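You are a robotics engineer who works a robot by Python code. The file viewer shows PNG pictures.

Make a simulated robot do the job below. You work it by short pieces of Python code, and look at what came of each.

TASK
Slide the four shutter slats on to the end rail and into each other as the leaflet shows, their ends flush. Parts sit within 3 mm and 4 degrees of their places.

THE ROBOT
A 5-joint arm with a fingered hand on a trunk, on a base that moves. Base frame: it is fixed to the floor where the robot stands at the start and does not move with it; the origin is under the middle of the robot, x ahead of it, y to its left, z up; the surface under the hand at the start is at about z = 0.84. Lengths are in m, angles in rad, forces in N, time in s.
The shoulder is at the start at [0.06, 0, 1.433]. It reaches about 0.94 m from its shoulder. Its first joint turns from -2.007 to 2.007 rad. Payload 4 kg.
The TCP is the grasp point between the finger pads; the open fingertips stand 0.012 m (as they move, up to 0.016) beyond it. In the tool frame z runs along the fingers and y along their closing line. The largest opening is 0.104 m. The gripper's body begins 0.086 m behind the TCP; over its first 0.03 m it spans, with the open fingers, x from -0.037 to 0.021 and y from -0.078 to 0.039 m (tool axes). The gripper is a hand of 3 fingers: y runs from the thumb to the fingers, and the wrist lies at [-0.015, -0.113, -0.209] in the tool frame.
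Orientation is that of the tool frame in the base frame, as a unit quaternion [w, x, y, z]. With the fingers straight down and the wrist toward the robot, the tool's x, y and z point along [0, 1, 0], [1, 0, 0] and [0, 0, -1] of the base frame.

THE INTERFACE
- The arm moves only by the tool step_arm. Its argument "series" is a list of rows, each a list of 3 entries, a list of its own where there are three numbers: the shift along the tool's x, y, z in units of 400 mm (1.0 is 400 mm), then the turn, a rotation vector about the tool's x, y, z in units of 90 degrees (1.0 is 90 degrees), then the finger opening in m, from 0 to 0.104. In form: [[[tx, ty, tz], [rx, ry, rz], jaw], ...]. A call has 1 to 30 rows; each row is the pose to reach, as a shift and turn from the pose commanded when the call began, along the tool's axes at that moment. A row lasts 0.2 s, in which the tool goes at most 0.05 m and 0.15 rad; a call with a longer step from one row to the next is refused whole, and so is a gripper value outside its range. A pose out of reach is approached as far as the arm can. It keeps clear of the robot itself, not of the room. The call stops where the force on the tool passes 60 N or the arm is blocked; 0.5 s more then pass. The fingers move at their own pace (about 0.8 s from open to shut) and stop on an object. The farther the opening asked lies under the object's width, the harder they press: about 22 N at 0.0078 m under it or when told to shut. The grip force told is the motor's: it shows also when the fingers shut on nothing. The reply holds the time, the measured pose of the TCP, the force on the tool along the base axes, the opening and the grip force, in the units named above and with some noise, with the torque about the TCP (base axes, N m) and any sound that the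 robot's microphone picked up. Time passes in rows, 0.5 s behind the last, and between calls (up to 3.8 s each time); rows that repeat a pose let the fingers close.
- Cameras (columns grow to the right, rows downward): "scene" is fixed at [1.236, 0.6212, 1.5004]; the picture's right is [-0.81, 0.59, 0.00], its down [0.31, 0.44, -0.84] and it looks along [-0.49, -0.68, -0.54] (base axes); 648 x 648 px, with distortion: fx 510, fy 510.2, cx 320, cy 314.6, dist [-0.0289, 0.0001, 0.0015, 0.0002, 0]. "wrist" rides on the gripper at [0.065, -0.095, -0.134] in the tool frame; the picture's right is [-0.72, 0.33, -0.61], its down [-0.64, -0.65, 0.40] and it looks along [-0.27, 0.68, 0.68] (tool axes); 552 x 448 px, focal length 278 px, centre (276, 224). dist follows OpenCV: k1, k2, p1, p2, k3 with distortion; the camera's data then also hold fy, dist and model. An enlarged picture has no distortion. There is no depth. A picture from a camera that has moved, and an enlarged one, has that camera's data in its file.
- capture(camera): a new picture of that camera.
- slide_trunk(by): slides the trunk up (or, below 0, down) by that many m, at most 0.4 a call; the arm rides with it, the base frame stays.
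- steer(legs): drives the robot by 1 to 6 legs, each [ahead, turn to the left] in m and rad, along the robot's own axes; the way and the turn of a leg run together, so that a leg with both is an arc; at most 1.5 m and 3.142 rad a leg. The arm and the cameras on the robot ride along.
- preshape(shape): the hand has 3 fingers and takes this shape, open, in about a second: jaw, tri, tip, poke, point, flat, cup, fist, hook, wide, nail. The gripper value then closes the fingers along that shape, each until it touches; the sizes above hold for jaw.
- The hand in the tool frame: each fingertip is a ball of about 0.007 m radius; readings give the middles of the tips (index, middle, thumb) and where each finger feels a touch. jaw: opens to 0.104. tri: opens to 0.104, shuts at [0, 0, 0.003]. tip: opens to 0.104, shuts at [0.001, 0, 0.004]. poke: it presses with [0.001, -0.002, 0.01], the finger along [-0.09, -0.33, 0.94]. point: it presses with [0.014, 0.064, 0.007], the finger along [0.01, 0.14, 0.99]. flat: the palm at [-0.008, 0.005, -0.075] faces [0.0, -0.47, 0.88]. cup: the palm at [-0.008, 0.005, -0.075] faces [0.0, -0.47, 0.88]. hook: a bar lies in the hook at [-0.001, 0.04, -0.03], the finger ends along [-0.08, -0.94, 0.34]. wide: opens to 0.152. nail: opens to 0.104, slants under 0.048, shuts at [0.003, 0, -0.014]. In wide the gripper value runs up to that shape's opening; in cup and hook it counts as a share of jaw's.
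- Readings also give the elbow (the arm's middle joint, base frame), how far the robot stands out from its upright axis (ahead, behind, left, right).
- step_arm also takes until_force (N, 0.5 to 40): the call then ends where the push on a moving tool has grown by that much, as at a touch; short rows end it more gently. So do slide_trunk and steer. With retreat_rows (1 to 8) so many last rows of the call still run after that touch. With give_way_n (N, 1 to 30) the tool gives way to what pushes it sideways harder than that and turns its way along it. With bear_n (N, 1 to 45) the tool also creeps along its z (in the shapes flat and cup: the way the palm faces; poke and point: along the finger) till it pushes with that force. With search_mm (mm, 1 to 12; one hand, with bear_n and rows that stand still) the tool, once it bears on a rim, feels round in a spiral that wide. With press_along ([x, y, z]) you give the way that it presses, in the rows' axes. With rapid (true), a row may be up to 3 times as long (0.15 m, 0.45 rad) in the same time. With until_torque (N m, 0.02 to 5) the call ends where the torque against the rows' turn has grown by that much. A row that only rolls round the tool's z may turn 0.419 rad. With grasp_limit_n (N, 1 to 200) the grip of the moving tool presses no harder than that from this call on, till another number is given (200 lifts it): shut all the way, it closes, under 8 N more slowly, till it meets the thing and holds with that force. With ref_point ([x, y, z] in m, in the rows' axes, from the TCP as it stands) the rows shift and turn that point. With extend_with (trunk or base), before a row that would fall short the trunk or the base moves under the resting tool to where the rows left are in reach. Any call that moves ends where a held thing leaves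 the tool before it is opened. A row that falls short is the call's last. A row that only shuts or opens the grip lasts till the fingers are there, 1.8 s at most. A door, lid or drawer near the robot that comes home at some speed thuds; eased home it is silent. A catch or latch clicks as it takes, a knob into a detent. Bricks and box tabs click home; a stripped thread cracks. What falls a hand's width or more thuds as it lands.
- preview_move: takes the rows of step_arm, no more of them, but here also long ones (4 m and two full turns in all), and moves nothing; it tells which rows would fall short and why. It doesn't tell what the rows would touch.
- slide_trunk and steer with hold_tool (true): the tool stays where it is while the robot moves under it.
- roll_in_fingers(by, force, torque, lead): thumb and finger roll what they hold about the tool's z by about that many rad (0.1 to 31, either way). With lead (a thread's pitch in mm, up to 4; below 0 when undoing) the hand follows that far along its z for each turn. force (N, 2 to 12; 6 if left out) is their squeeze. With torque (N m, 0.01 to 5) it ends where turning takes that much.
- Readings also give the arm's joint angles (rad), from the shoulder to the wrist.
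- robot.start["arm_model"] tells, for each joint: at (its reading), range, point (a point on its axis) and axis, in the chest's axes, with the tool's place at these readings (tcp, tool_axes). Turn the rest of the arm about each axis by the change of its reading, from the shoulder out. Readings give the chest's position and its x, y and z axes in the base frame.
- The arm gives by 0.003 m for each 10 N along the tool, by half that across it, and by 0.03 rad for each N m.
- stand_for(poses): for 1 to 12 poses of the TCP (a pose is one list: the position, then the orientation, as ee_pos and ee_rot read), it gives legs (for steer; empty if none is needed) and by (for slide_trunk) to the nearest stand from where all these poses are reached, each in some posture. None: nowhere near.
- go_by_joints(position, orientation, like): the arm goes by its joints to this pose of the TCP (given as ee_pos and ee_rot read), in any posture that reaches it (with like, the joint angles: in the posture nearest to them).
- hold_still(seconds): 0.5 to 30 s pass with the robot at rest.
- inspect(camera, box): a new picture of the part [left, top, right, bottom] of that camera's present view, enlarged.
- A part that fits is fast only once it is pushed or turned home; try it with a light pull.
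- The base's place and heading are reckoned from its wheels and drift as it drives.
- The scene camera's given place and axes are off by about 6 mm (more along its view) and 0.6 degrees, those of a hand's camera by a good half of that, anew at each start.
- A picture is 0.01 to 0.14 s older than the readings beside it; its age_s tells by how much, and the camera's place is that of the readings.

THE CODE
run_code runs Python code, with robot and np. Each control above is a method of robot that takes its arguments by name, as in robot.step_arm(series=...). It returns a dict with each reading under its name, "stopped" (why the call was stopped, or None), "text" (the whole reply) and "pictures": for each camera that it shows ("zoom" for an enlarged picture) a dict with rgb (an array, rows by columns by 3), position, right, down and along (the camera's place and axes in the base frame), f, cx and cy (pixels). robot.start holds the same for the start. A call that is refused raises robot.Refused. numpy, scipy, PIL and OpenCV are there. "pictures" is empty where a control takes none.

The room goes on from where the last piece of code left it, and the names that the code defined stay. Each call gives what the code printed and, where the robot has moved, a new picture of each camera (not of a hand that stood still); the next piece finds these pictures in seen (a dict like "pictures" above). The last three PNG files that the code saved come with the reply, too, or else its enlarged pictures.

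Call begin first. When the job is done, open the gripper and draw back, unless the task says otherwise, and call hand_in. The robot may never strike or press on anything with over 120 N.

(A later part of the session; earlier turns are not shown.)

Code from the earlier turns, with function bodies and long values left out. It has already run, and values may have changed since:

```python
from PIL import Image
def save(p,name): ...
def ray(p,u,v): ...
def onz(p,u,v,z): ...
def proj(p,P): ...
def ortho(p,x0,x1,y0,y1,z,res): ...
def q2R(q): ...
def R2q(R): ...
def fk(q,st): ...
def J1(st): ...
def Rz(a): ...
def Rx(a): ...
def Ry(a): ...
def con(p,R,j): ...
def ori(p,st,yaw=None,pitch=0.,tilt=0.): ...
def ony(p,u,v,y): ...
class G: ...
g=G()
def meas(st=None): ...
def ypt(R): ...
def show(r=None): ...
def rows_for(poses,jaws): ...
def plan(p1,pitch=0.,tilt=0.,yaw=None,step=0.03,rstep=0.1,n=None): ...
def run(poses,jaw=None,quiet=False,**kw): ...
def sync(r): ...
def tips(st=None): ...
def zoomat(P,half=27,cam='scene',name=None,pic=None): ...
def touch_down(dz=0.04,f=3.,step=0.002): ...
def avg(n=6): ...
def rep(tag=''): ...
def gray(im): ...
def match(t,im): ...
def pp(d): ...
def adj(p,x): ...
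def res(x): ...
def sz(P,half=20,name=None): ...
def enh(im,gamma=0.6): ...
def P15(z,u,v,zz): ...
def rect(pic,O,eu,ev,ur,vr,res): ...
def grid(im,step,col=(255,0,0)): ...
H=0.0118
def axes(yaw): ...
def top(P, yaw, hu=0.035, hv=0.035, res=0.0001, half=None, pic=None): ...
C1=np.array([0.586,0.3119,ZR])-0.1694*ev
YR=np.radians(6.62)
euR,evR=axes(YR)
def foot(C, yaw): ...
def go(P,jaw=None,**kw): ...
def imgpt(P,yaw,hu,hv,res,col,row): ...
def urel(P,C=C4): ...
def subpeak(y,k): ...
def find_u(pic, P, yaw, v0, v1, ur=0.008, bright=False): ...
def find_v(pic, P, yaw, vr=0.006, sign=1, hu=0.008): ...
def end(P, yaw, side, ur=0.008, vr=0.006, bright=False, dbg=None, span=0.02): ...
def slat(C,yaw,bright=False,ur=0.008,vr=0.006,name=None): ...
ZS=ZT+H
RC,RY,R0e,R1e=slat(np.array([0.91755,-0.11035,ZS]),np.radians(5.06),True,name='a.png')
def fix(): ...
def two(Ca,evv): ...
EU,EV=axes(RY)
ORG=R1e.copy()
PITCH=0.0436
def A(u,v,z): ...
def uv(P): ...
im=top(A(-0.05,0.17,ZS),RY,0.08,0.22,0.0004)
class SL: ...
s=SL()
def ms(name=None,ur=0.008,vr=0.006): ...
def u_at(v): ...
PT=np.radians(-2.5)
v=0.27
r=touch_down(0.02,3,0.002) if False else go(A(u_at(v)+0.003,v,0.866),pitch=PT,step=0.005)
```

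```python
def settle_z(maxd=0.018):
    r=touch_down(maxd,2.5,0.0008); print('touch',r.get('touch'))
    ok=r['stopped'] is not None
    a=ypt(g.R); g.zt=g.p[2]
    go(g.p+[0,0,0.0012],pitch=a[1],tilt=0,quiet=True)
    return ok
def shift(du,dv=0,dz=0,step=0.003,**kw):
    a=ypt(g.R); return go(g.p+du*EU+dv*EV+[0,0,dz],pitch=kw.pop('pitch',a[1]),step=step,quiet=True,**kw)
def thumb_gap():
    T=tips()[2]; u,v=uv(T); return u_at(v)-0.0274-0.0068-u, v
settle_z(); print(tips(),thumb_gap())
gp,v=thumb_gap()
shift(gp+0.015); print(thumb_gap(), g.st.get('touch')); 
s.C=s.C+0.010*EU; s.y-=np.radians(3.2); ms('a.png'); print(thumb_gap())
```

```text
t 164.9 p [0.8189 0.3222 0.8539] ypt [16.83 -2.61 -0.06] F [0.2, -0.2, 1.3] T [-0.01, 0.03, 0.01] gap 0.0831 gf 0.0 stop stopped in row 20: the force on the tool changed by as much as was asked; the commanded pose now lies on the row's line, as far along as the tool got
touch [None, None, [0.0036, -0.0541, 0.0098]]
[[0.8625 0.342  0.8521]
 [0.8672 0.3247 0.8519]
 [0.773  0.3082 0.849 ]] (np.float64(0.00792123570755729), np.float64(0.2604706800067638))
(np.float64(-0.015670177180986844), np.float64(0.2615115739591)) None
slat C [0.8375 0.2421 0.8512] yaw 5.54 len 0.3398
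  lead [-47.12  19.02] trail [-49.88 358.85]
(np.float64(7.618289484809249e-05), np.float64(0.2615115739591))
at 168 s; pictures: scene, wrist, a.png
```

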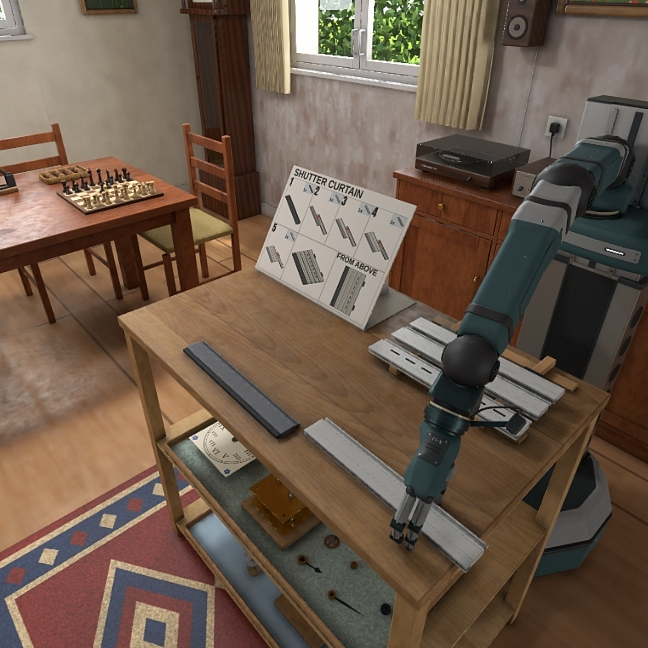

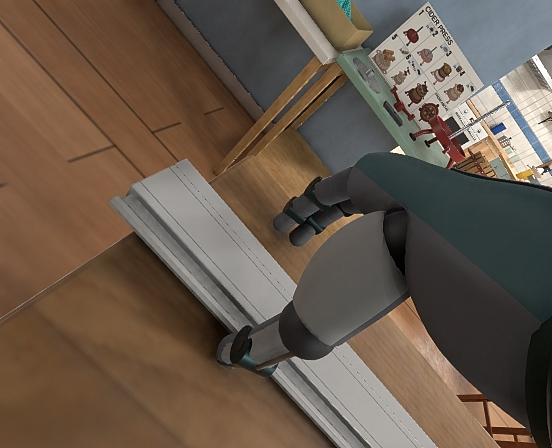

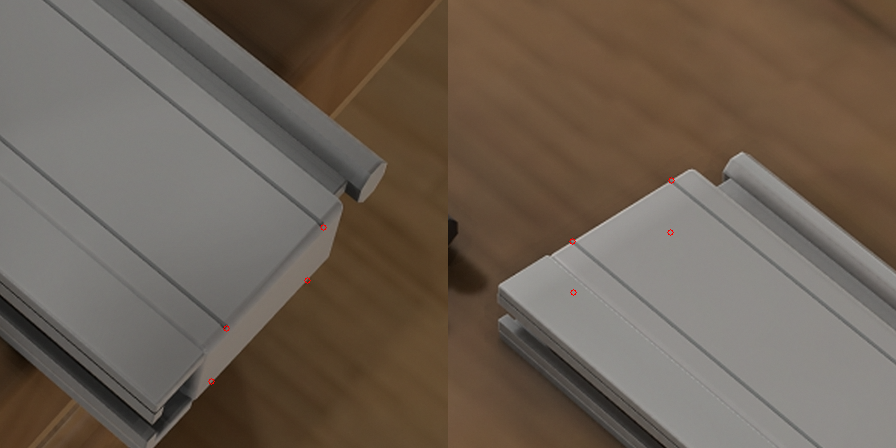

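```python
def szavg(P,half,n=4):
    zs=[sz(P,half) for i in range(n)]; z=dict(zs[0]); z['rgb']=np.mean([q['rgb'] for q in zs],0).astype(np.float32); return z
eu,ev=axes(s.y)
z=szavg(s.e1-[0,0,0.006],26)
im=rect(z,s.e1-[0,0,H/2],eu,[0,0,1],(0.03,-0.03),(0.01,-0.01),0.00005)
z2=szavg(R1e-[0,0,0.006],22)
im2=rect(z2,R1e-[0,0,H/2],EU,[0,0,1],(0.03,-0.03),(0.01,-0.01),0.00005)
Image.fromarray(np.vstack([grid(enh(im,1.0),100),grid(enh(im2,0.8),100)])).save('a.png')
# profiles across the top
import matplotlib; matplotlib.use('Agg')
t1=rect(sz(s.e1-0.02*ev,30),s.e1-0.02*ev,eu,ev,(0.04,-0.04),(0.004,-0.004),0.0001/1.5)
t2=rect(sz(R1e-0.02*EV,30),R1e-0.02*EV,EU,EV,(0.04,-0.04),(0.004,-0.004),0.0001/1.5)
Image.fromarray(np.vstack([grid(enh(t1,1.0),75),grid(enh(t2,0.8),75)])).save('b.png')
```

```text
Traceback (most recent call last):
  File "code41", line 11, in <module>
    import matplotlib; matplotlib.use('Agg')
    ^^^^^^^^^^^^^^^^^
ModuleNotFoundError: No module named 'matplotlib'
at 168 s; pictures: a.png
```

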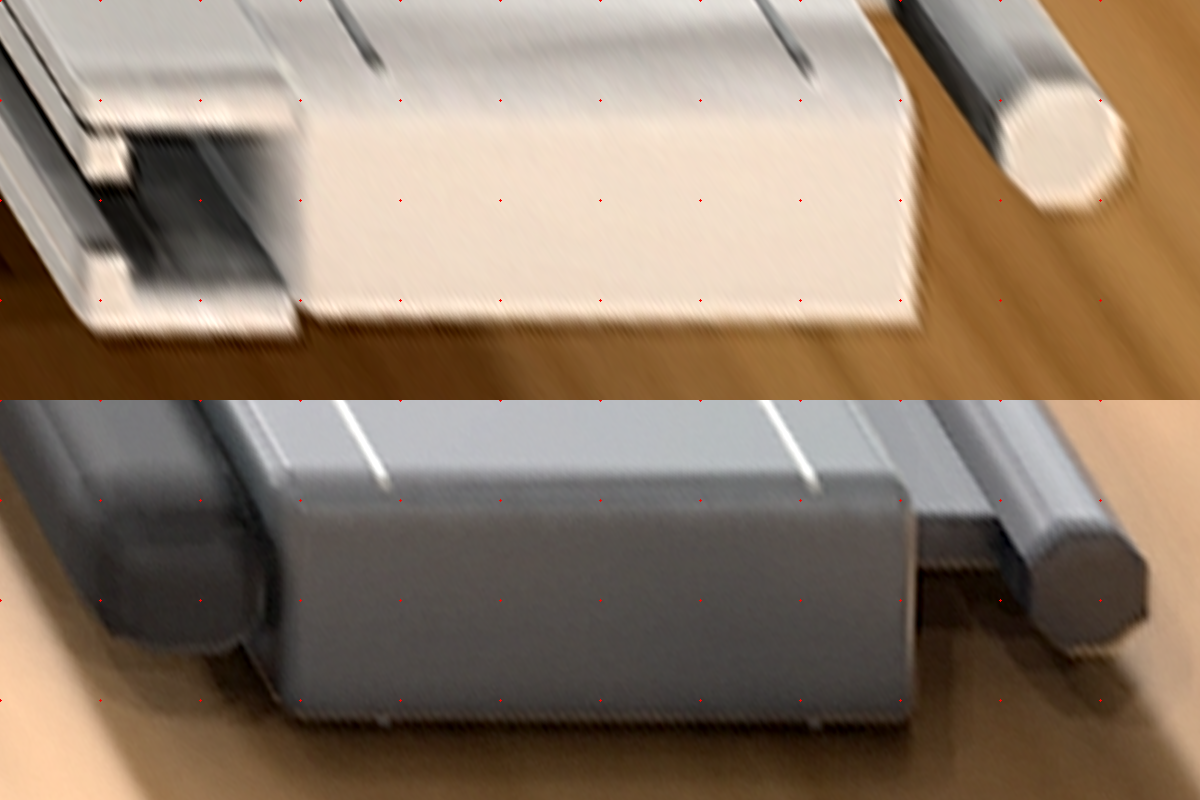

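```python
PITCH=0.0451
shift(0.003); ms()
shift(-0.006); 
shift(0,0,0.003); 
v=0.115
go(A(u_at(v)+0.006,v,g.p[2]),pitch=PT,step=0.015); print(thumb_gap())
settle_z(0.008); print(thumb_gap(),g.zt)
ms('a.png')
```

```text
slat C [0.8398 0.2422 0.8512] yaw 4.96 len 0.3399
  lead [-46.52  18.89] trail [-45.85 358.8 ]
t 172.9 p [0.8529 0.1699 0.8573] ypt [ 5.27 -2.75 -0.13] F [0.2, -0.5, 0.5] T [0.03, 0.0, 0.02] gap 0.0779 gf 0.1 stop None
(np.float64(0.006956317356369826), np.float64(0.11568031086997654))
t 175.3 p [0.854  0.1685 0.8525] ypt [ 5.27 -2.5  -0.2 ] F [0.9, 1.0, 2.1] T [0.0, 0.06, 0.0] gap 0.0824 gf 0.0 stop stopped in row 9: the force on the tool changed by as much as was asked; the commanded pose now lies on the row's line, as far along as the tool got
touch [None, None, [0.0032, -0.0539, 0.0111]]
(np.float64(0.009316457611273518), np.float64(0.11621882892295363)) 0.8525
slat C [0.84   0.2422 0.8512] yaw 4.9 len 0.3398
  lead [-46.56  18.89] trail [-45.56 358.7 ]
at 177 s; pictures: scene, wrist, a.png
```

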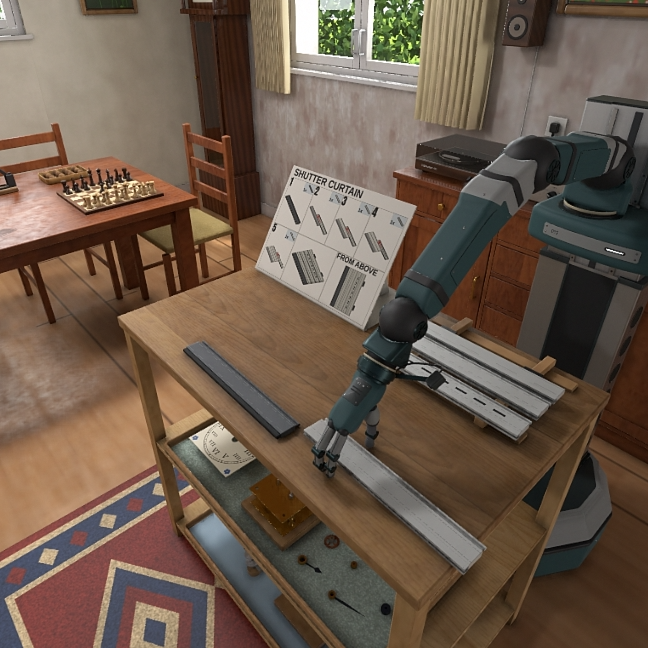

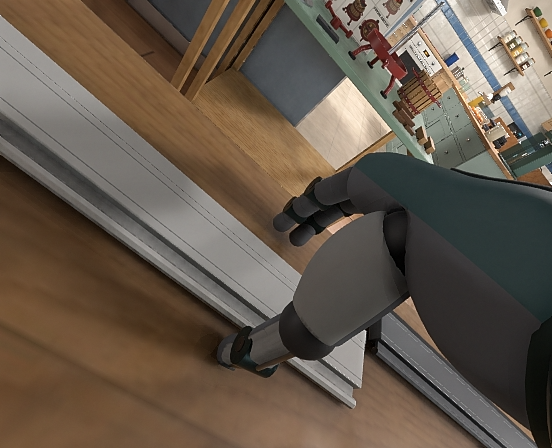

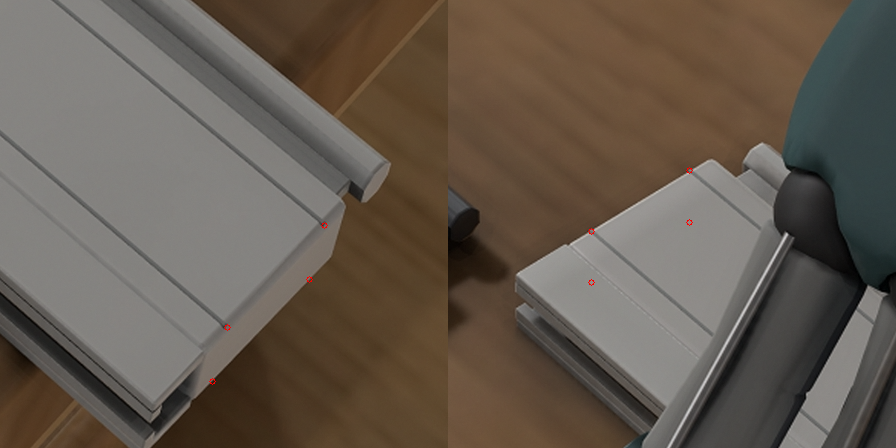

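```python
def lead(dbg=None):
    eu,ev=axes(s.y); s.e0=end(s.e0,s.y,-1,0.004,0.003,dbg=dbg,span=0.012); return uv(s.e0)
def nudge_lead(target,tol=0.00025,nmax=14):
    gp,_=thumb_gap()
    if gp>0.002: shift(gp-0.002)
    for i in range(nmax):
        e=target-lead()[0]; print(i,'lead err mm',round(e*1000,2),'gap',round(thumb_gap()[0]*1000,1))
        if e<tol: break
        shift(max(0.0004,min(0.6*e,0.004)))
shift(0,0.022,step=0.008)
nudge_lead(-PITCH)
shift(-0.004); ms('a.png')
```

```text
0 lead err mm 1.47 gap 2.9
1 lead err mm 1.47 gap 2.5
2 lead err mm 1.17 gap 1.8
3 lead err mm -0.35 gap 2.3
slat C [0.8414 0.2422 0.8512] yaw 5.04 len 0.3398
  lead [-44.76  18.78] trail [-44.59 358.6 ]
at 181 s; pictures: scene, wrist, a.png
```

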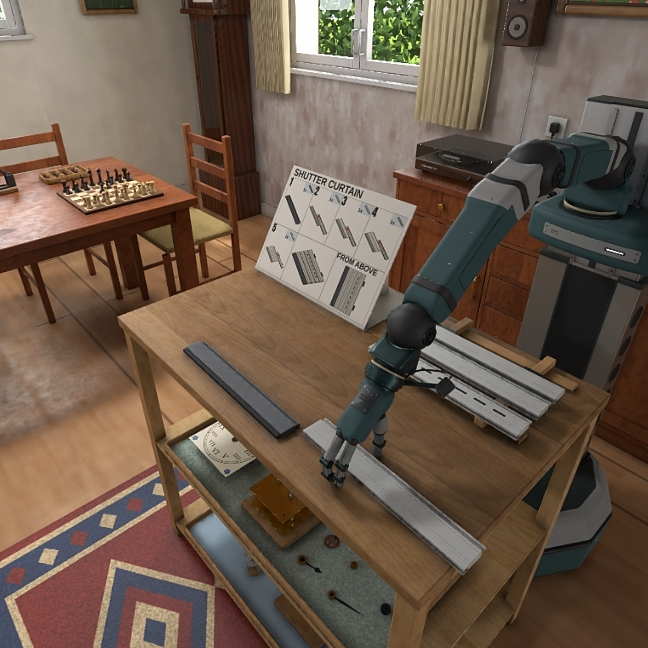

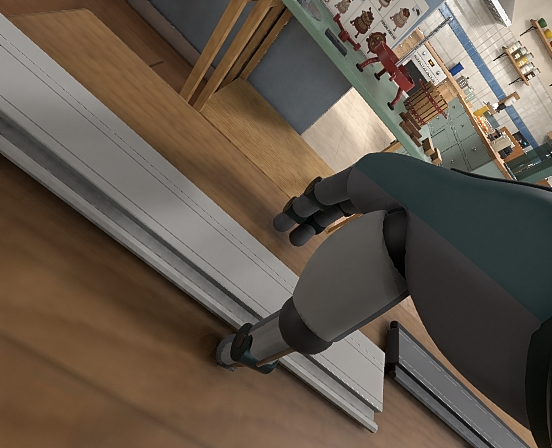

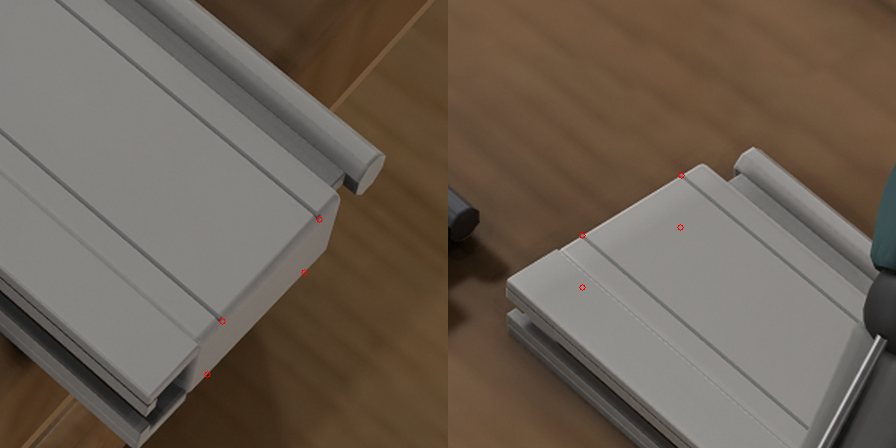

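```python
shift(0,0,0.035,step=0.01)
PP=np.radians(-6)
go(A(-0.11,0.30,0.885),jaw=0.004,pitch=PP,step=0.02); run([(g.p,g.R)]*3); print(g.st['fingertips'])
go(A(-0.11,0.30,0.862),pitch=PP,step=0.008)
settle_z(0.016); print(g.zt,tips(),g.st['fingertips'])
z=sz(g.p,30,'a.png')
wz=robot.inspect(camera='wrist',box=[190,200,350,330])['pictures']['zoom']; Image.fromarray(enh(wz['rgb'])).save('b.png')
```

```text
t 185.0 p [0.7646 0.3471 0.8868] ypt [20.15 -6.14 -0.19] F [0.5, -0.1, 0.2] T [0.0, -0.03, 0.01] gap 0.0033 gf 0.0 stop None
t 185.7 p [0.7647 0.3472 0.8869] ypt [20.15 -6.14 -0.19] F [1.0, -0.6, 0.0] T [-0.02, -0.03, -0.02] gap 0.0033 gf 0.0 stop None
[[0.0059, 0.0092, 0.0038], [-0.0109, 0.0087, 0.0038], [-0.0002, -0.0102, 0.0032]]
t 186.9 p [0.7631 0.3479 0.8643] ypt [20.14 -6.17 -0.03] F [0.1, 0.9, 0.0] T [0.02, 0.01, 0.01] gap 0.0033 gf 0.0 stop None
t 190.6 p [0.7638 0.3473 0.8533] ypt [20.14 -6.17 -0.03] F [0.5, -0.6, 0.1] T [-0.01, -0.01, -0.01] gap 0.0057 gf 0.2 stop stopped in row 16: the force on the tool changed by as much as was asked; the commanded pose now lies on the row's line, as far along as the tool got
touch None
0.8533 [[0.7726 0.3583 0.8523]
 [0.778  0.3424 0.8523]
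 [0.7563 0.3466 0.8512]] [[0.0059, 0.0092, 0.0038], [-0.0109, 0.0087, 0.0038], [0.0007, -0.0102, 0.0028]]
at 191 s; pictures: scene, wrist, a.png, b.png
```

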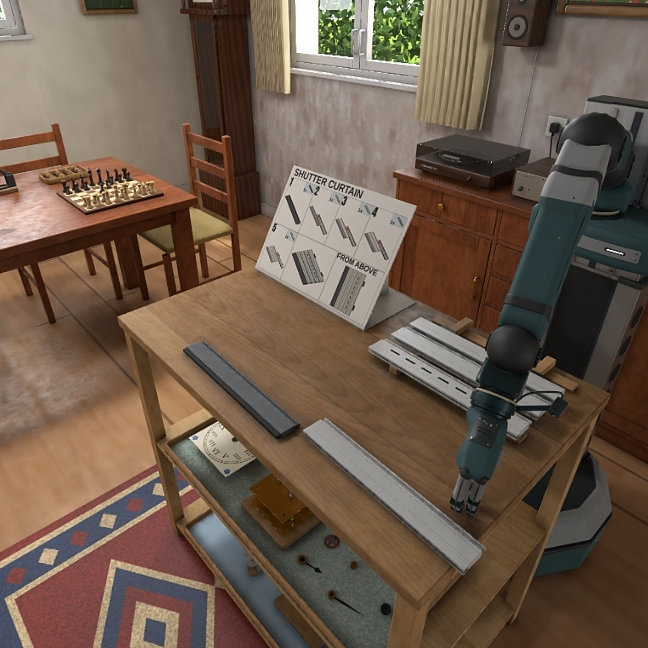

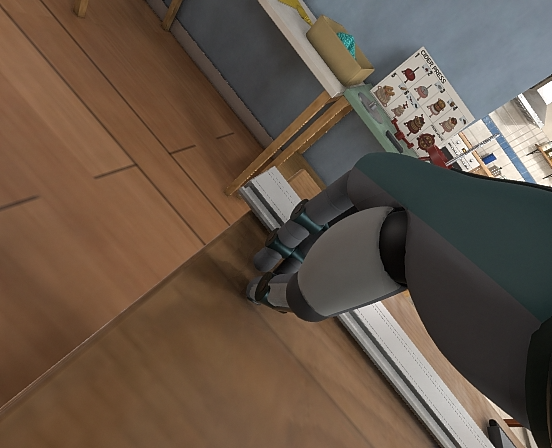

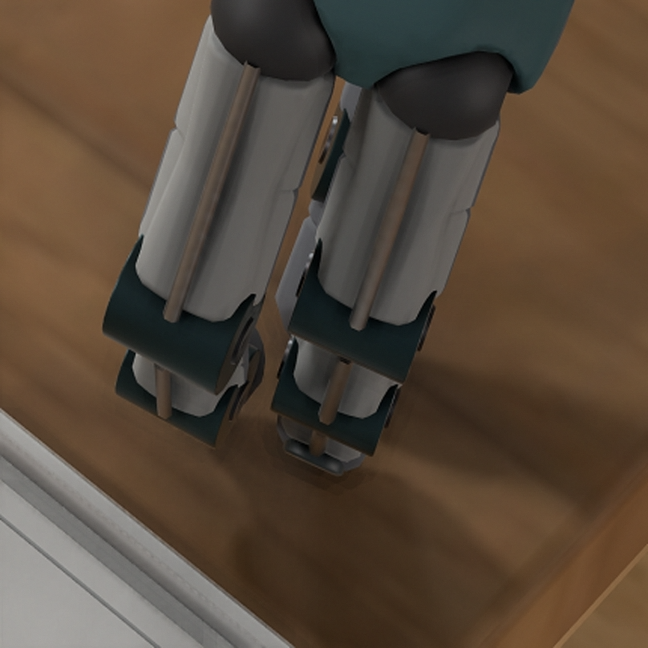

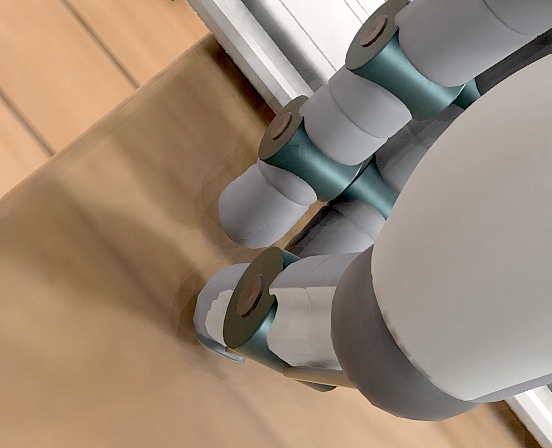

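```python
shift(0,0,0.04,step=0.01)
r=robot.preshape(shape='poke'); g.st=r; print(r['text'])
PP=np.radians(-12)
go(A(-0.11,0.28,0.866),jaw=r['finger_gap'] if 0<=r['finger_gap']<=0.104 else 0.05,pitch=PP,step=0.008); print(g.st['fingertips'],g.jaw)
z=sz(g.p+[0,0,0.02],45,'a.png')
```

```text
time_s: 194.1
ee_pos: [0.7636, 0.3489, 0.8959]
ee_rot: [0.034, 0.569, 0.821, 0.043]
force: [-0.2, -0.7, -1.2]
wrist_torque: [-0.02, -0.01, 0.0]
finger_gap: 0.0
grasp_force: 0.1
shape: poke
fingertips: [[0.0018, 0.0062, 0.0049], [-0.0086, -0.0036, -0.0421], [0.0111, -0.0006, -0.0394]]
joint angles: [-0.258, 1.077, 0.0, 1.34, 0.0, -0.019, -0.005]
elbow: [0.4105, 0.196, 1.3226]
trunk travel left (down, up): [-0.707, 0.283]
robot x, y, heading: [0.0528, 0.0793, 0.1]
stands out: [0.778, 0.289, 0.326, 0.326]
chest position: [0.0366, 0.0803, 1.1962]
chest axes: [[0.9953, 0.096, 0.0127], [-0.096, 0.9954, -0.0006], [-0.0127, -0.0006, 0.9999]]
t 195.6 p [0.7707 0.3286 0.8663] ypt [ 18.66 -11.76  -0.04] F [-0.4, 0.1, 0.4] T [-0.02, 0.03, 0.0] gap 0.0 gf 0.1 stop None
[[0.0026, -0.0007, 0.0028], [-0.0088, -0.0038, -0.0473], [0.006, -0.0037, -0.0404]] 0.0
at 196 s; pictures: scene, wrist, a.png
```

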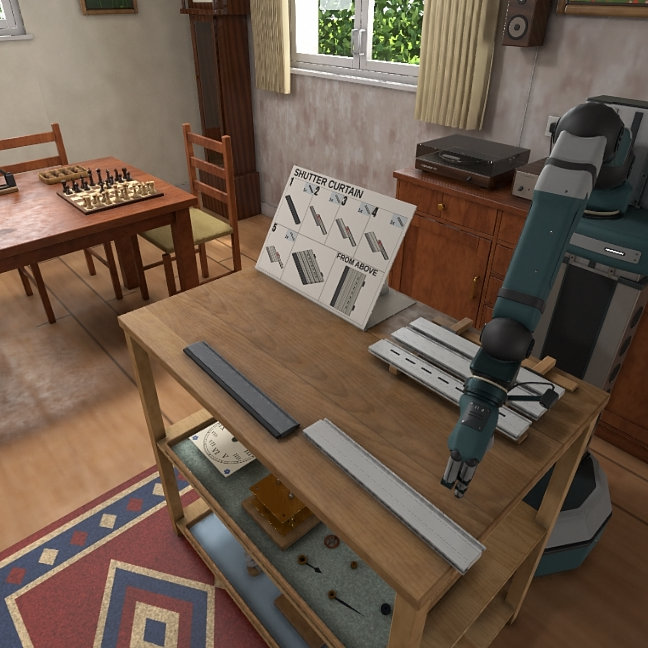

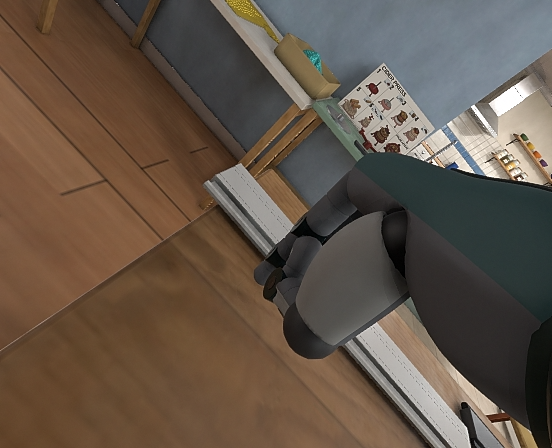

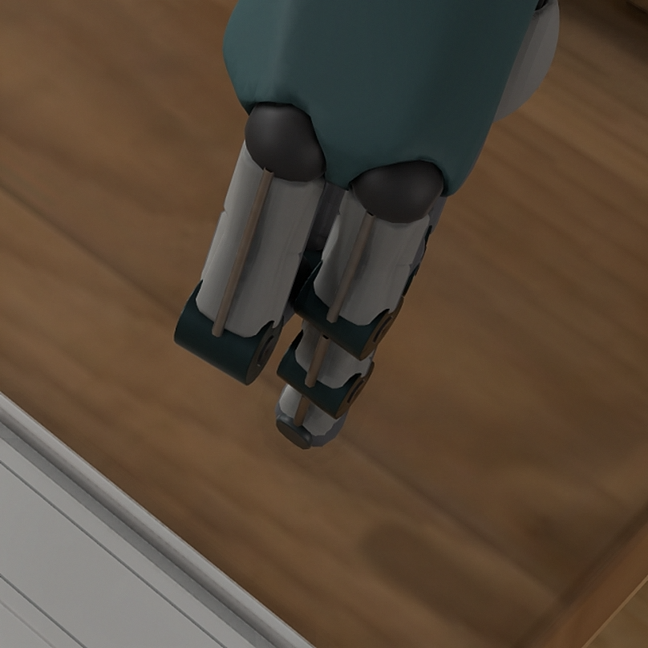

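```python
settle_z(0.022); print(g.zt,tips()[0],g.st['fingertips'])
ZP=g.zt+0.0012
TIP=np.array(g.st['fingertips'][0])
def tip_pose(u,v,z):
    # TCP such that the index tip is over (u,v)
    P=A(u,v,z)
    for i in range(2):
        R=ori(P,g.st,None,PP)[0]; d=R@TIP; P=A(u,v,z)-[d[0],d[1],0]
    return P
def tip_go(u,v,z,**kw): return go(tip_pose(u,v,z),pitch=PP,**kw)
def tip_uv(): return uv(tips()[0])
shift(0,0,0.03,step=0.01)
ut,vt=uv(s.e1)
tip_go(ut,vt+0.02,0.885,step=0.02); rep(); print(tip_uv())
tip_go(ut,vt+0.02,ZP,step=0.008); rep(); print(tip_uv(),tips()[0])
z=sz(s.e1,35,'a.png')
```

```text
t 201.1 p [0.7676 0.3287 0.85  ] ypt [ 18.66 -11.76  -0.04] F [0.8, 0.1, 0.9] T [-0.01, -0.01, -0.03] gap 0.0 gf 0.1 stop stopped in row 25: the force on the tool changed by as much as was asked; the commanded pose now lies on the row's line, as far along as the tool got
touch [[0.0054, 0.0047, 0.011], None, None]
0.85 [0.7676 0.3309 0.8483] [[0.0026, -0.0007, 0.0028], [-0.0088, -0.0038, -0.0473], [0.006, -0.0037, -0.0404]]
t 205.1 p [0.8266 0.4309 0.8851] ypt [ 24.23 -12.1   -0.11] F [-0.2, 0.0, -0.1] T [0.0, 0.01, -0.01] gap 0.0 gf 0.1 stop None
 cmd [0.8258 0.429  0.885 ] err(mm) [0.8 1.9 0.1] dypt [-0.32 -0.1  -0.11] q [-0.328, 1.349, 0.0, 0.848, 0.0, 0.099, 0.002]
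[-0.0436  0.3804]
t 206.5 p [0.8264 0.4292 0.8527] ypt [ 24.23 -12.1   -0.11] F [0.4, 0.4, -0.6] T [0.01, 0.02, 0.01] gap 0.0 gf 0.0 stop None
 cmd [0.8258 0.429  0.8512] err(mm) [0.6 0.2 1.5] dypt [-0.32 -0.1  -0.11] q [-0.326, 1.431, 0.0, 0.782, 0.0, 0.082, 0.0]
[-0.044   0.3787] [0.8252 0.4315 0.8498]
at 206 s; pictures: scene, wrist, a.png
```

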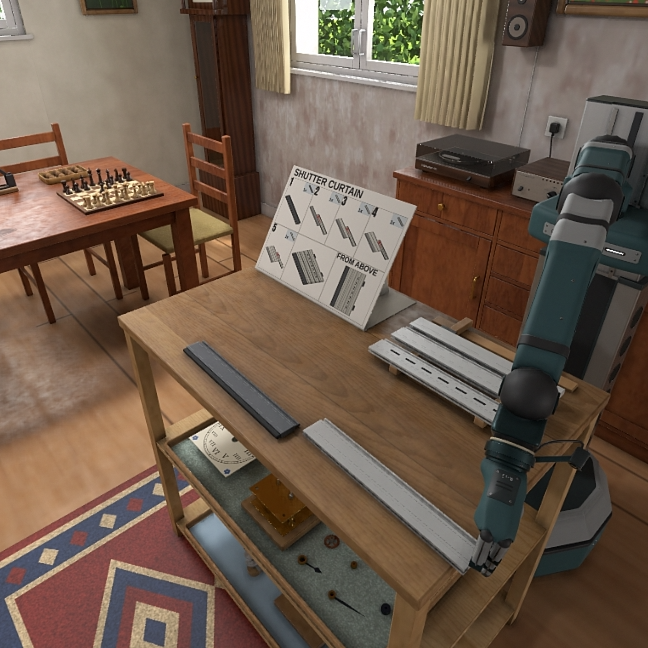

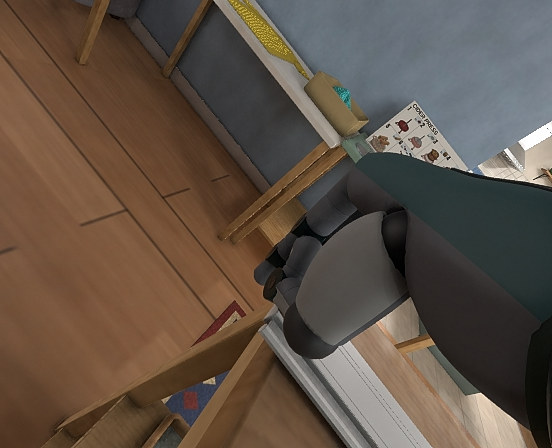

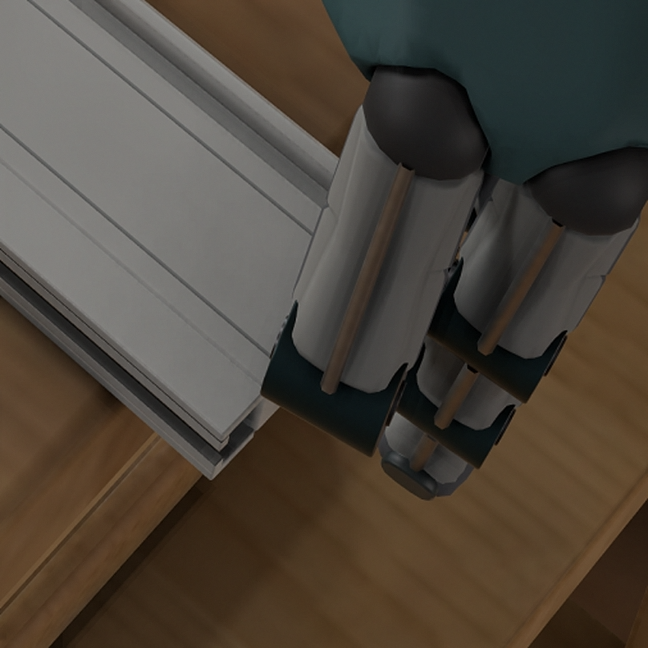

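```python
UT=ut-0.0003; VT=vt+0.02
def push_to(v,step=0.003,f=None,z=None):
    kw={} if f is None else dict(until_force=f)
    r=tip_go(UT,v,ZP-0.0005 if z is None else z,step=step,quiet=True,**kw); print('tip',(tip_uv()*1000).round(1),'z',tips()[0][2].round(4),'F',r['force'],r.get('touch'),r['stopped']); return r
push_to(0.356,0.002)
s.e0=s.e0-0.0095*EV; dbg=[]; print(lead(dbg)*1000); Image.fromarray(dbg[0]).save('a.png')
```

```text
tip [-44.4 357. ] z 0.8475 F [0.2, 0.3, 0.2] None None
[-44.6338   9.4336]
at 209 s; pictures: scene, wrist, a.png
```

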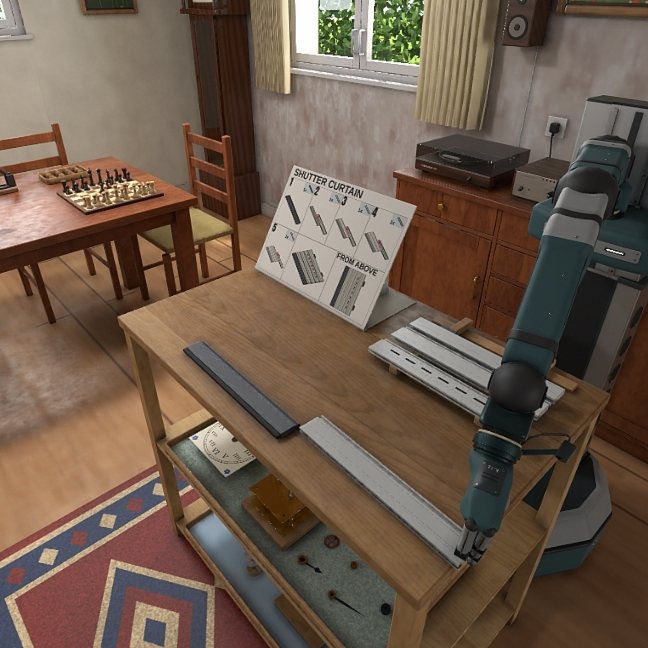

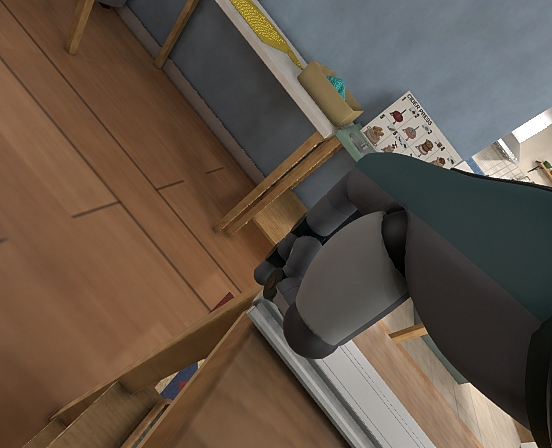

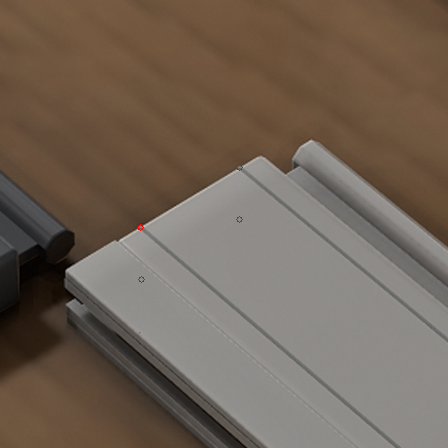

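```python
def rail_far():
    global R0e
    R0e=end(R0e,RY,-1,0.006,0.009,True); return uv(R0e)*1000
print(rail_far())
push_to(0.349,0.0015,z=ZP+0.0003)
s.e0=s.e0-0.007*EV; print(lead()*1000)
push_to(0.340,0.001,f=4,z=ZP+0.0003)
print(rail_far())
z=sz(A(-0.03,0,0.847),25,'a.png')
```

```text
[   0.0006 -338.4065]
tip [-44.7 349.1] z 0.8486 F [-1.2, 0.5, 0.9] None None
[-44.6456   2.2215]
tip [-43.8 341.5] z 0.8481 F [-0.7, 0.4, 0.5] None None
[  -0.0008 -338.4063]
at 213 s; pictures: scene, wrist, a.png
```

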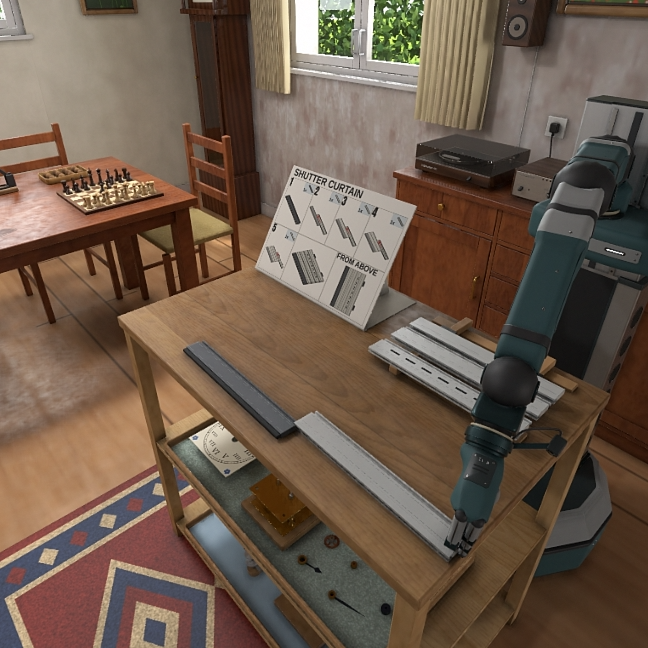

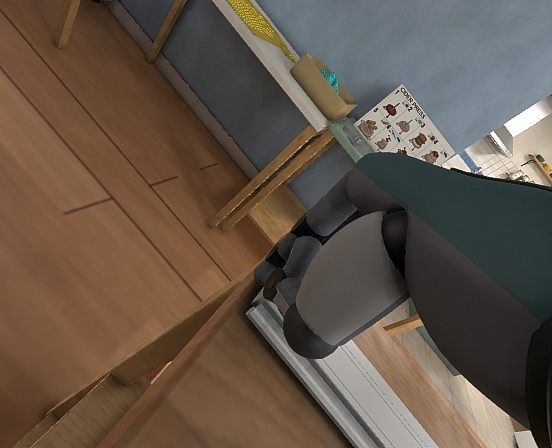

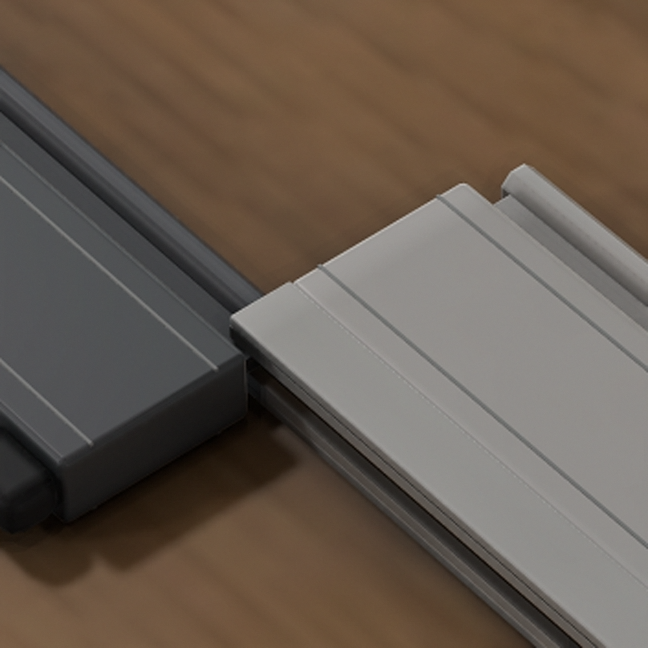

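```python
UT=-0.0453
for v in [0.31,0.26,0.20,0.14,0.08,0.03]:
    r=push_to(v,0.004,f=5,z=ZP+0.0003); rf=rail_far(); print('   rail far',rf.round(2))
    if r['stopped'] or abs(rf[1]+338.4)>3 or abs(rf[0])>2: break
    e=tip_uv()[0]+0.045
    UT-=0.5*e
```

```text
tip [-44.9 311.4] z 0.8487 F [-0.3, 0.7, 1.2] None None
   rail far [   0.   -338.41]
tip [-44.  261.4] z 0.8477 F [1.1, -0.1, -0.2] None None
   rail far [   0.   -338.41]
tip [-44.9 200.6] z 0.8486 F [-0.6, 1.2, -0.6] None None
   rail far [  -0.  -338.4]
tip [-43.9 140.1] z 0.8482 F [1.2, -0.8, 0.5] None None
   rail far [   0.   -338.41]
tip [-44.9  79.1] z 0.8499 F [-0.7, 0.1, 0.0] None None
   rail far [   0.   -338.41]
tip [-45.6  29.1] z 0.849 F [-1.3, 0.1, 0.3] None None
   rail far [   0.   -338.41]
at 233 s; pictures: scene, wrist, 357_zoom.png, 359_zoom.png, 361_zoom.png
```

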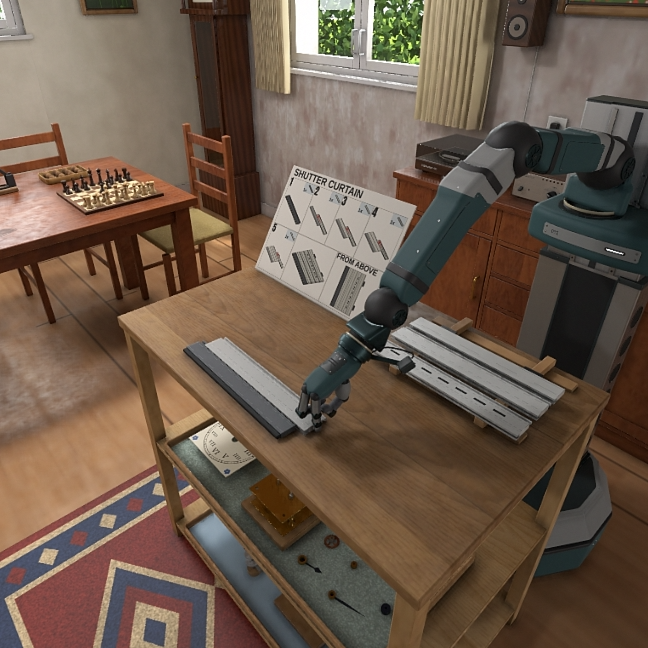

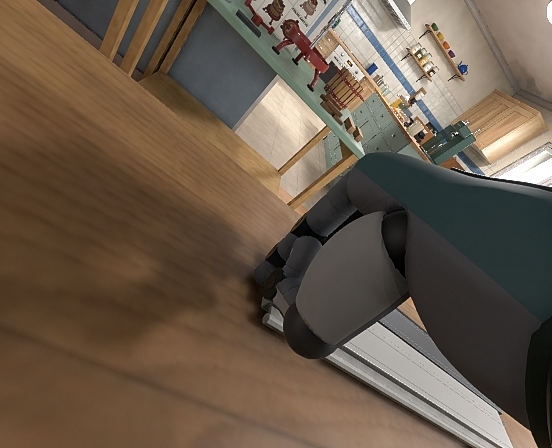

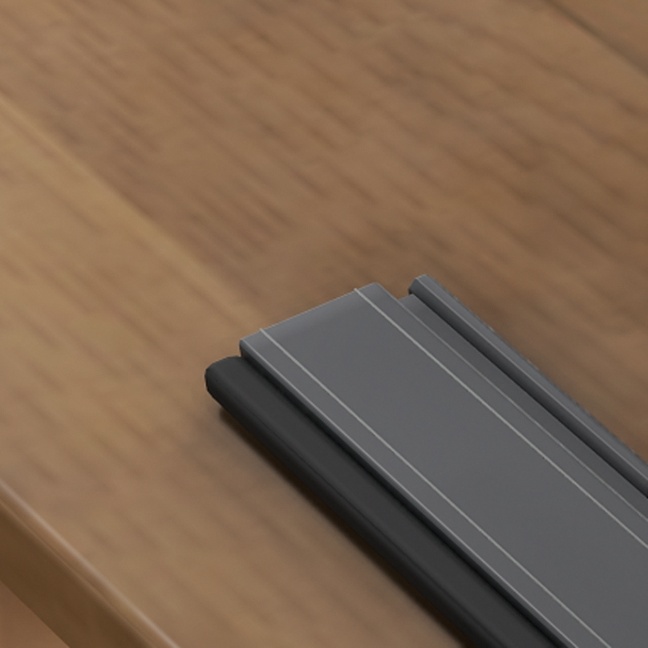

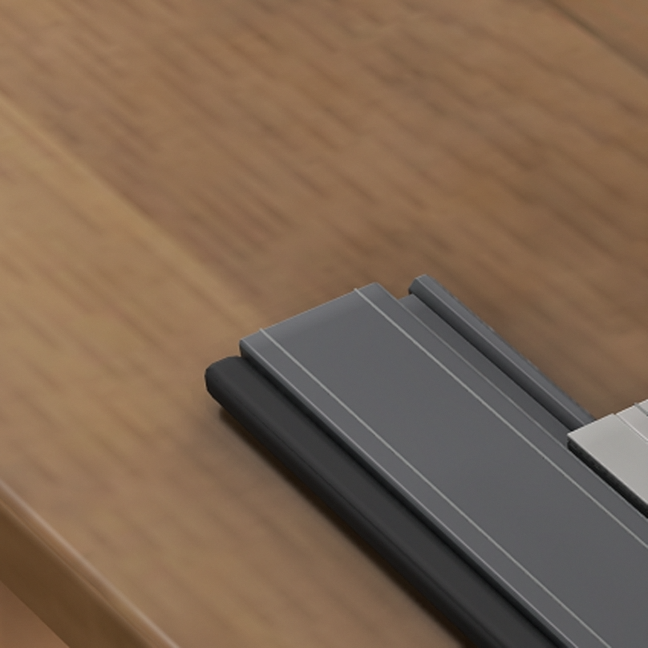

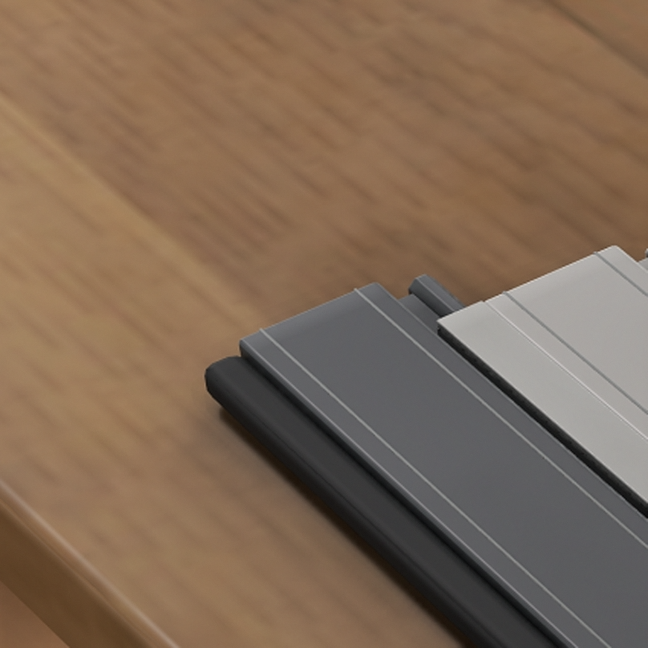

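```python
def finish(k,vtip,short=0.0003):
    s.y=RY; s.e0=end(A(-PITCH*k,vtip-0.007-0.3386,ZS),RY,-1,0.004,0.006)
    for i in range(10):
        e=uv(s.e0)[1]-uv(R0e)[1]; print('to go mm',round(e*1000,2),'u',round(uv(s.e0)[0]*1000,2))
        if e<short+0.0004: break
        d=e-0.003 if e>0.005 else max(0.0005,0.6*(e-short))
        vtip-=d; push_to(vtip,0.002,z=ZP)
        s.e0=end(s.e0-d*EV,RY,-1,0.004,0.004)
    push_to(vtip+0.012,0.003,z=ZP+0.001)
finish(1,0.03)
shift(0,0,0.04,step=0.01); go(A(-0.12,0.16,0.93),pitch=PP)
def check(n):
    out=[]
    for k in range(n+1):
        e1=end(A(-PITCH*k,0,ZS),RY,1,0.004,0.005,k==0); e0=end(A(-PITCH*k,-0.3385,ZS),RY,-1,0.004,0.005,k==0)
        print(k,'near',(uv(e1)*1000).round(2),'far',(uv(e0)*1000).round(2)); out.append((e0,e1))
    return out
E=check(1)
z=sz(A(-0.02,0,0.847),35,'a.png'); z=sz(A(-0.02,-0.338,0.847),35,'b.png')
```

```text
to go mm 20.65 u -43.93
tip [-44.4  12. ] z 0.8479 F [0.4, 0.3, -0.9] None None
to go mm 2.94 u -43.91
tip [-45.4  11.2] z 0.8482 F [-0.2, 0.1, -0.6] None None
to go mm 2.41 u -43.92
tip [-45.4  11.1] z 0.8483 F [-0.4, 0.2, -0.2] None None
to go mm 2.04 u -43.92
tip [-45.7   8.2] z 0.8492 F [-0.1, 0.6, -0.2] None None
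to go mm -0.07 u -43.89
tip [-46.  21.] z 0.8498 F [1.0, 0.3, 0.2] None None
t 242.8 p [0.7696 0.2081 0.9304] ypt [  8.98 -11.88  -0.12] F [0.1, 0.2, -0.4] T [0.02, -0.03, 0.0] gap 0.0 gf 0.1 stop None
0 near [-0.   -0.01] far [   0.  -338.4]
1 near [-45.32  -0.42] far [ -43.91 -338.87]
at 243 s; pictures: scene, wrist, a.png, b.png
```

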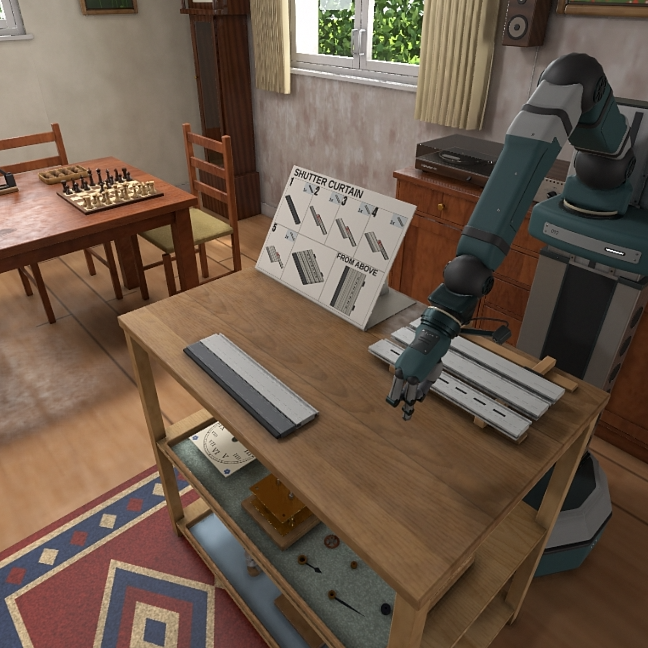

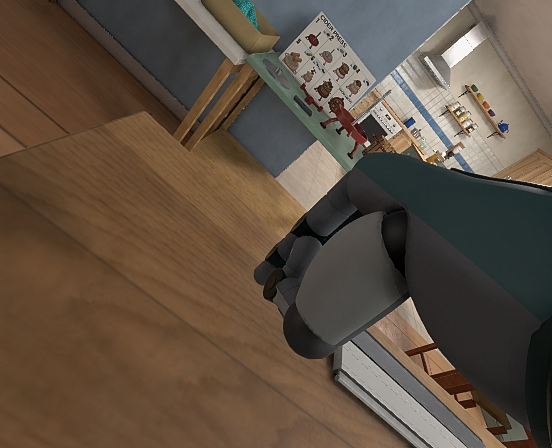

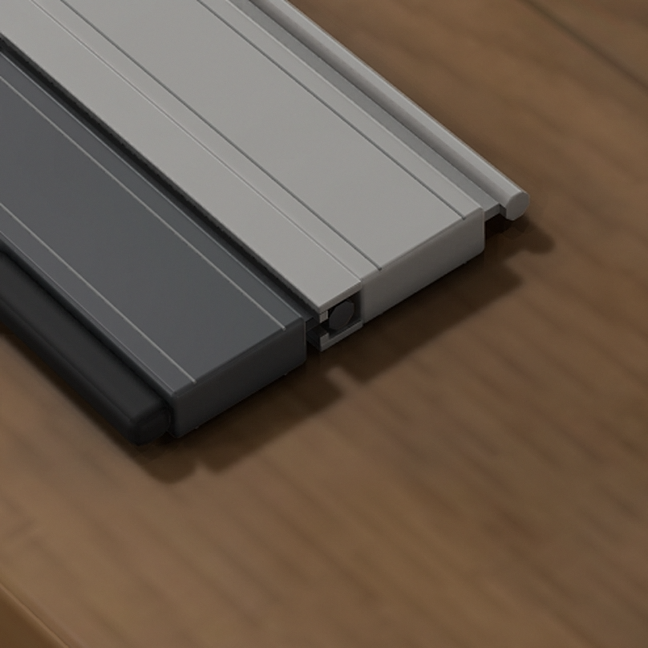

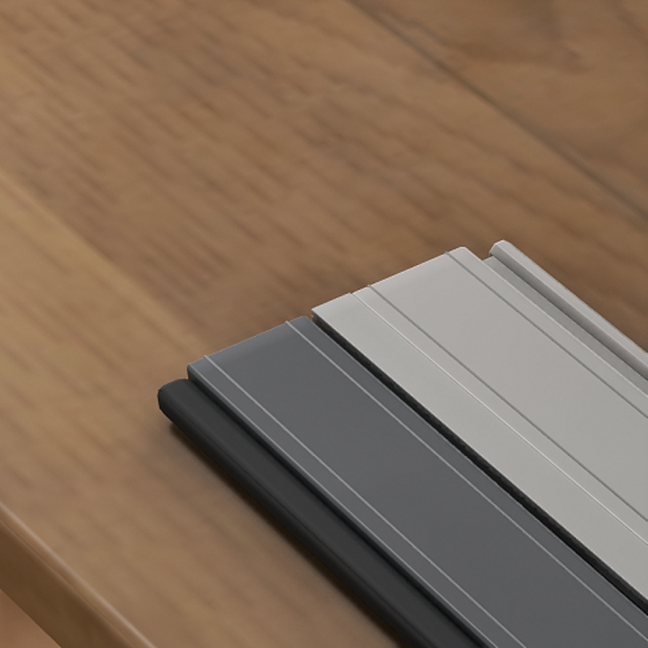

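```python
PITCH=0.0448
go(A(-0.10,0.05,0.95),pitch=PP)
r=robot.slide_trunk(by=0.06); sync(r); show(); print(r['chest position'])
go([0.72,-0.05,1.0],pitch=PP)
S1=slat(C1-0.001*euR,YR); S2=slat(C1-0.071*euR,YR); S3=slat(C1-0.139*euR,YR,name='b.png')
for q in (S1,S2,S3): print(np.round(urel(q[2],C1),4),np.round(urel(q[3],C1),4))
im=top(C1-0.103*euR,YR,0.15,0.19,0.0003); Image.fromarray(grid(im,100)).save('a.png')
```

```text
t 244.1 p [0.7988 0.0989 0.9511] ypt [ -0.08 -12.01   0.01] F [0.3, -0.4, 0.4] T [0.0, 0.02, 0.01] gap 0.0 gf 0.1 stop None
t 245.4 p [0.7997 0.099  1.0108] ypt [ -0.16 -12.02   0.02] F [-0.4, -0.3, -0.5] T [-0.01, 0.01, 0.0] gap 0.0 gf 0.1 stop None
[0.0375, 0.0808, 1.2551]
t 247.6 p [ 0.7181 -0.0501  0.9993] ypt [-13.91 -12.15   0.26] F [-0.6, -0.4, -1.2] T [0.05, -0.02, -0.02] gap 0.0 gf 0.1 stop None
slat C [0.6049 0.1434 0.8755] yaw 6.63 len 0.3391
slat C [0.5354 0.1356 0.8755] yaw 6.66 len 0.3389
slat C [0.4736 0.1289 0.8755] yaw 6.86 len 0.3389
[-0.0005 -0.1698] [-0.0006  0.1694]
[-0.0704 -0.1694] [-0.0707  0.1695]
[-0.132  -0.1689] [-0.1334  0.17  ]
at 248 s; pictures: scene, wrist, b.png, a.png
```

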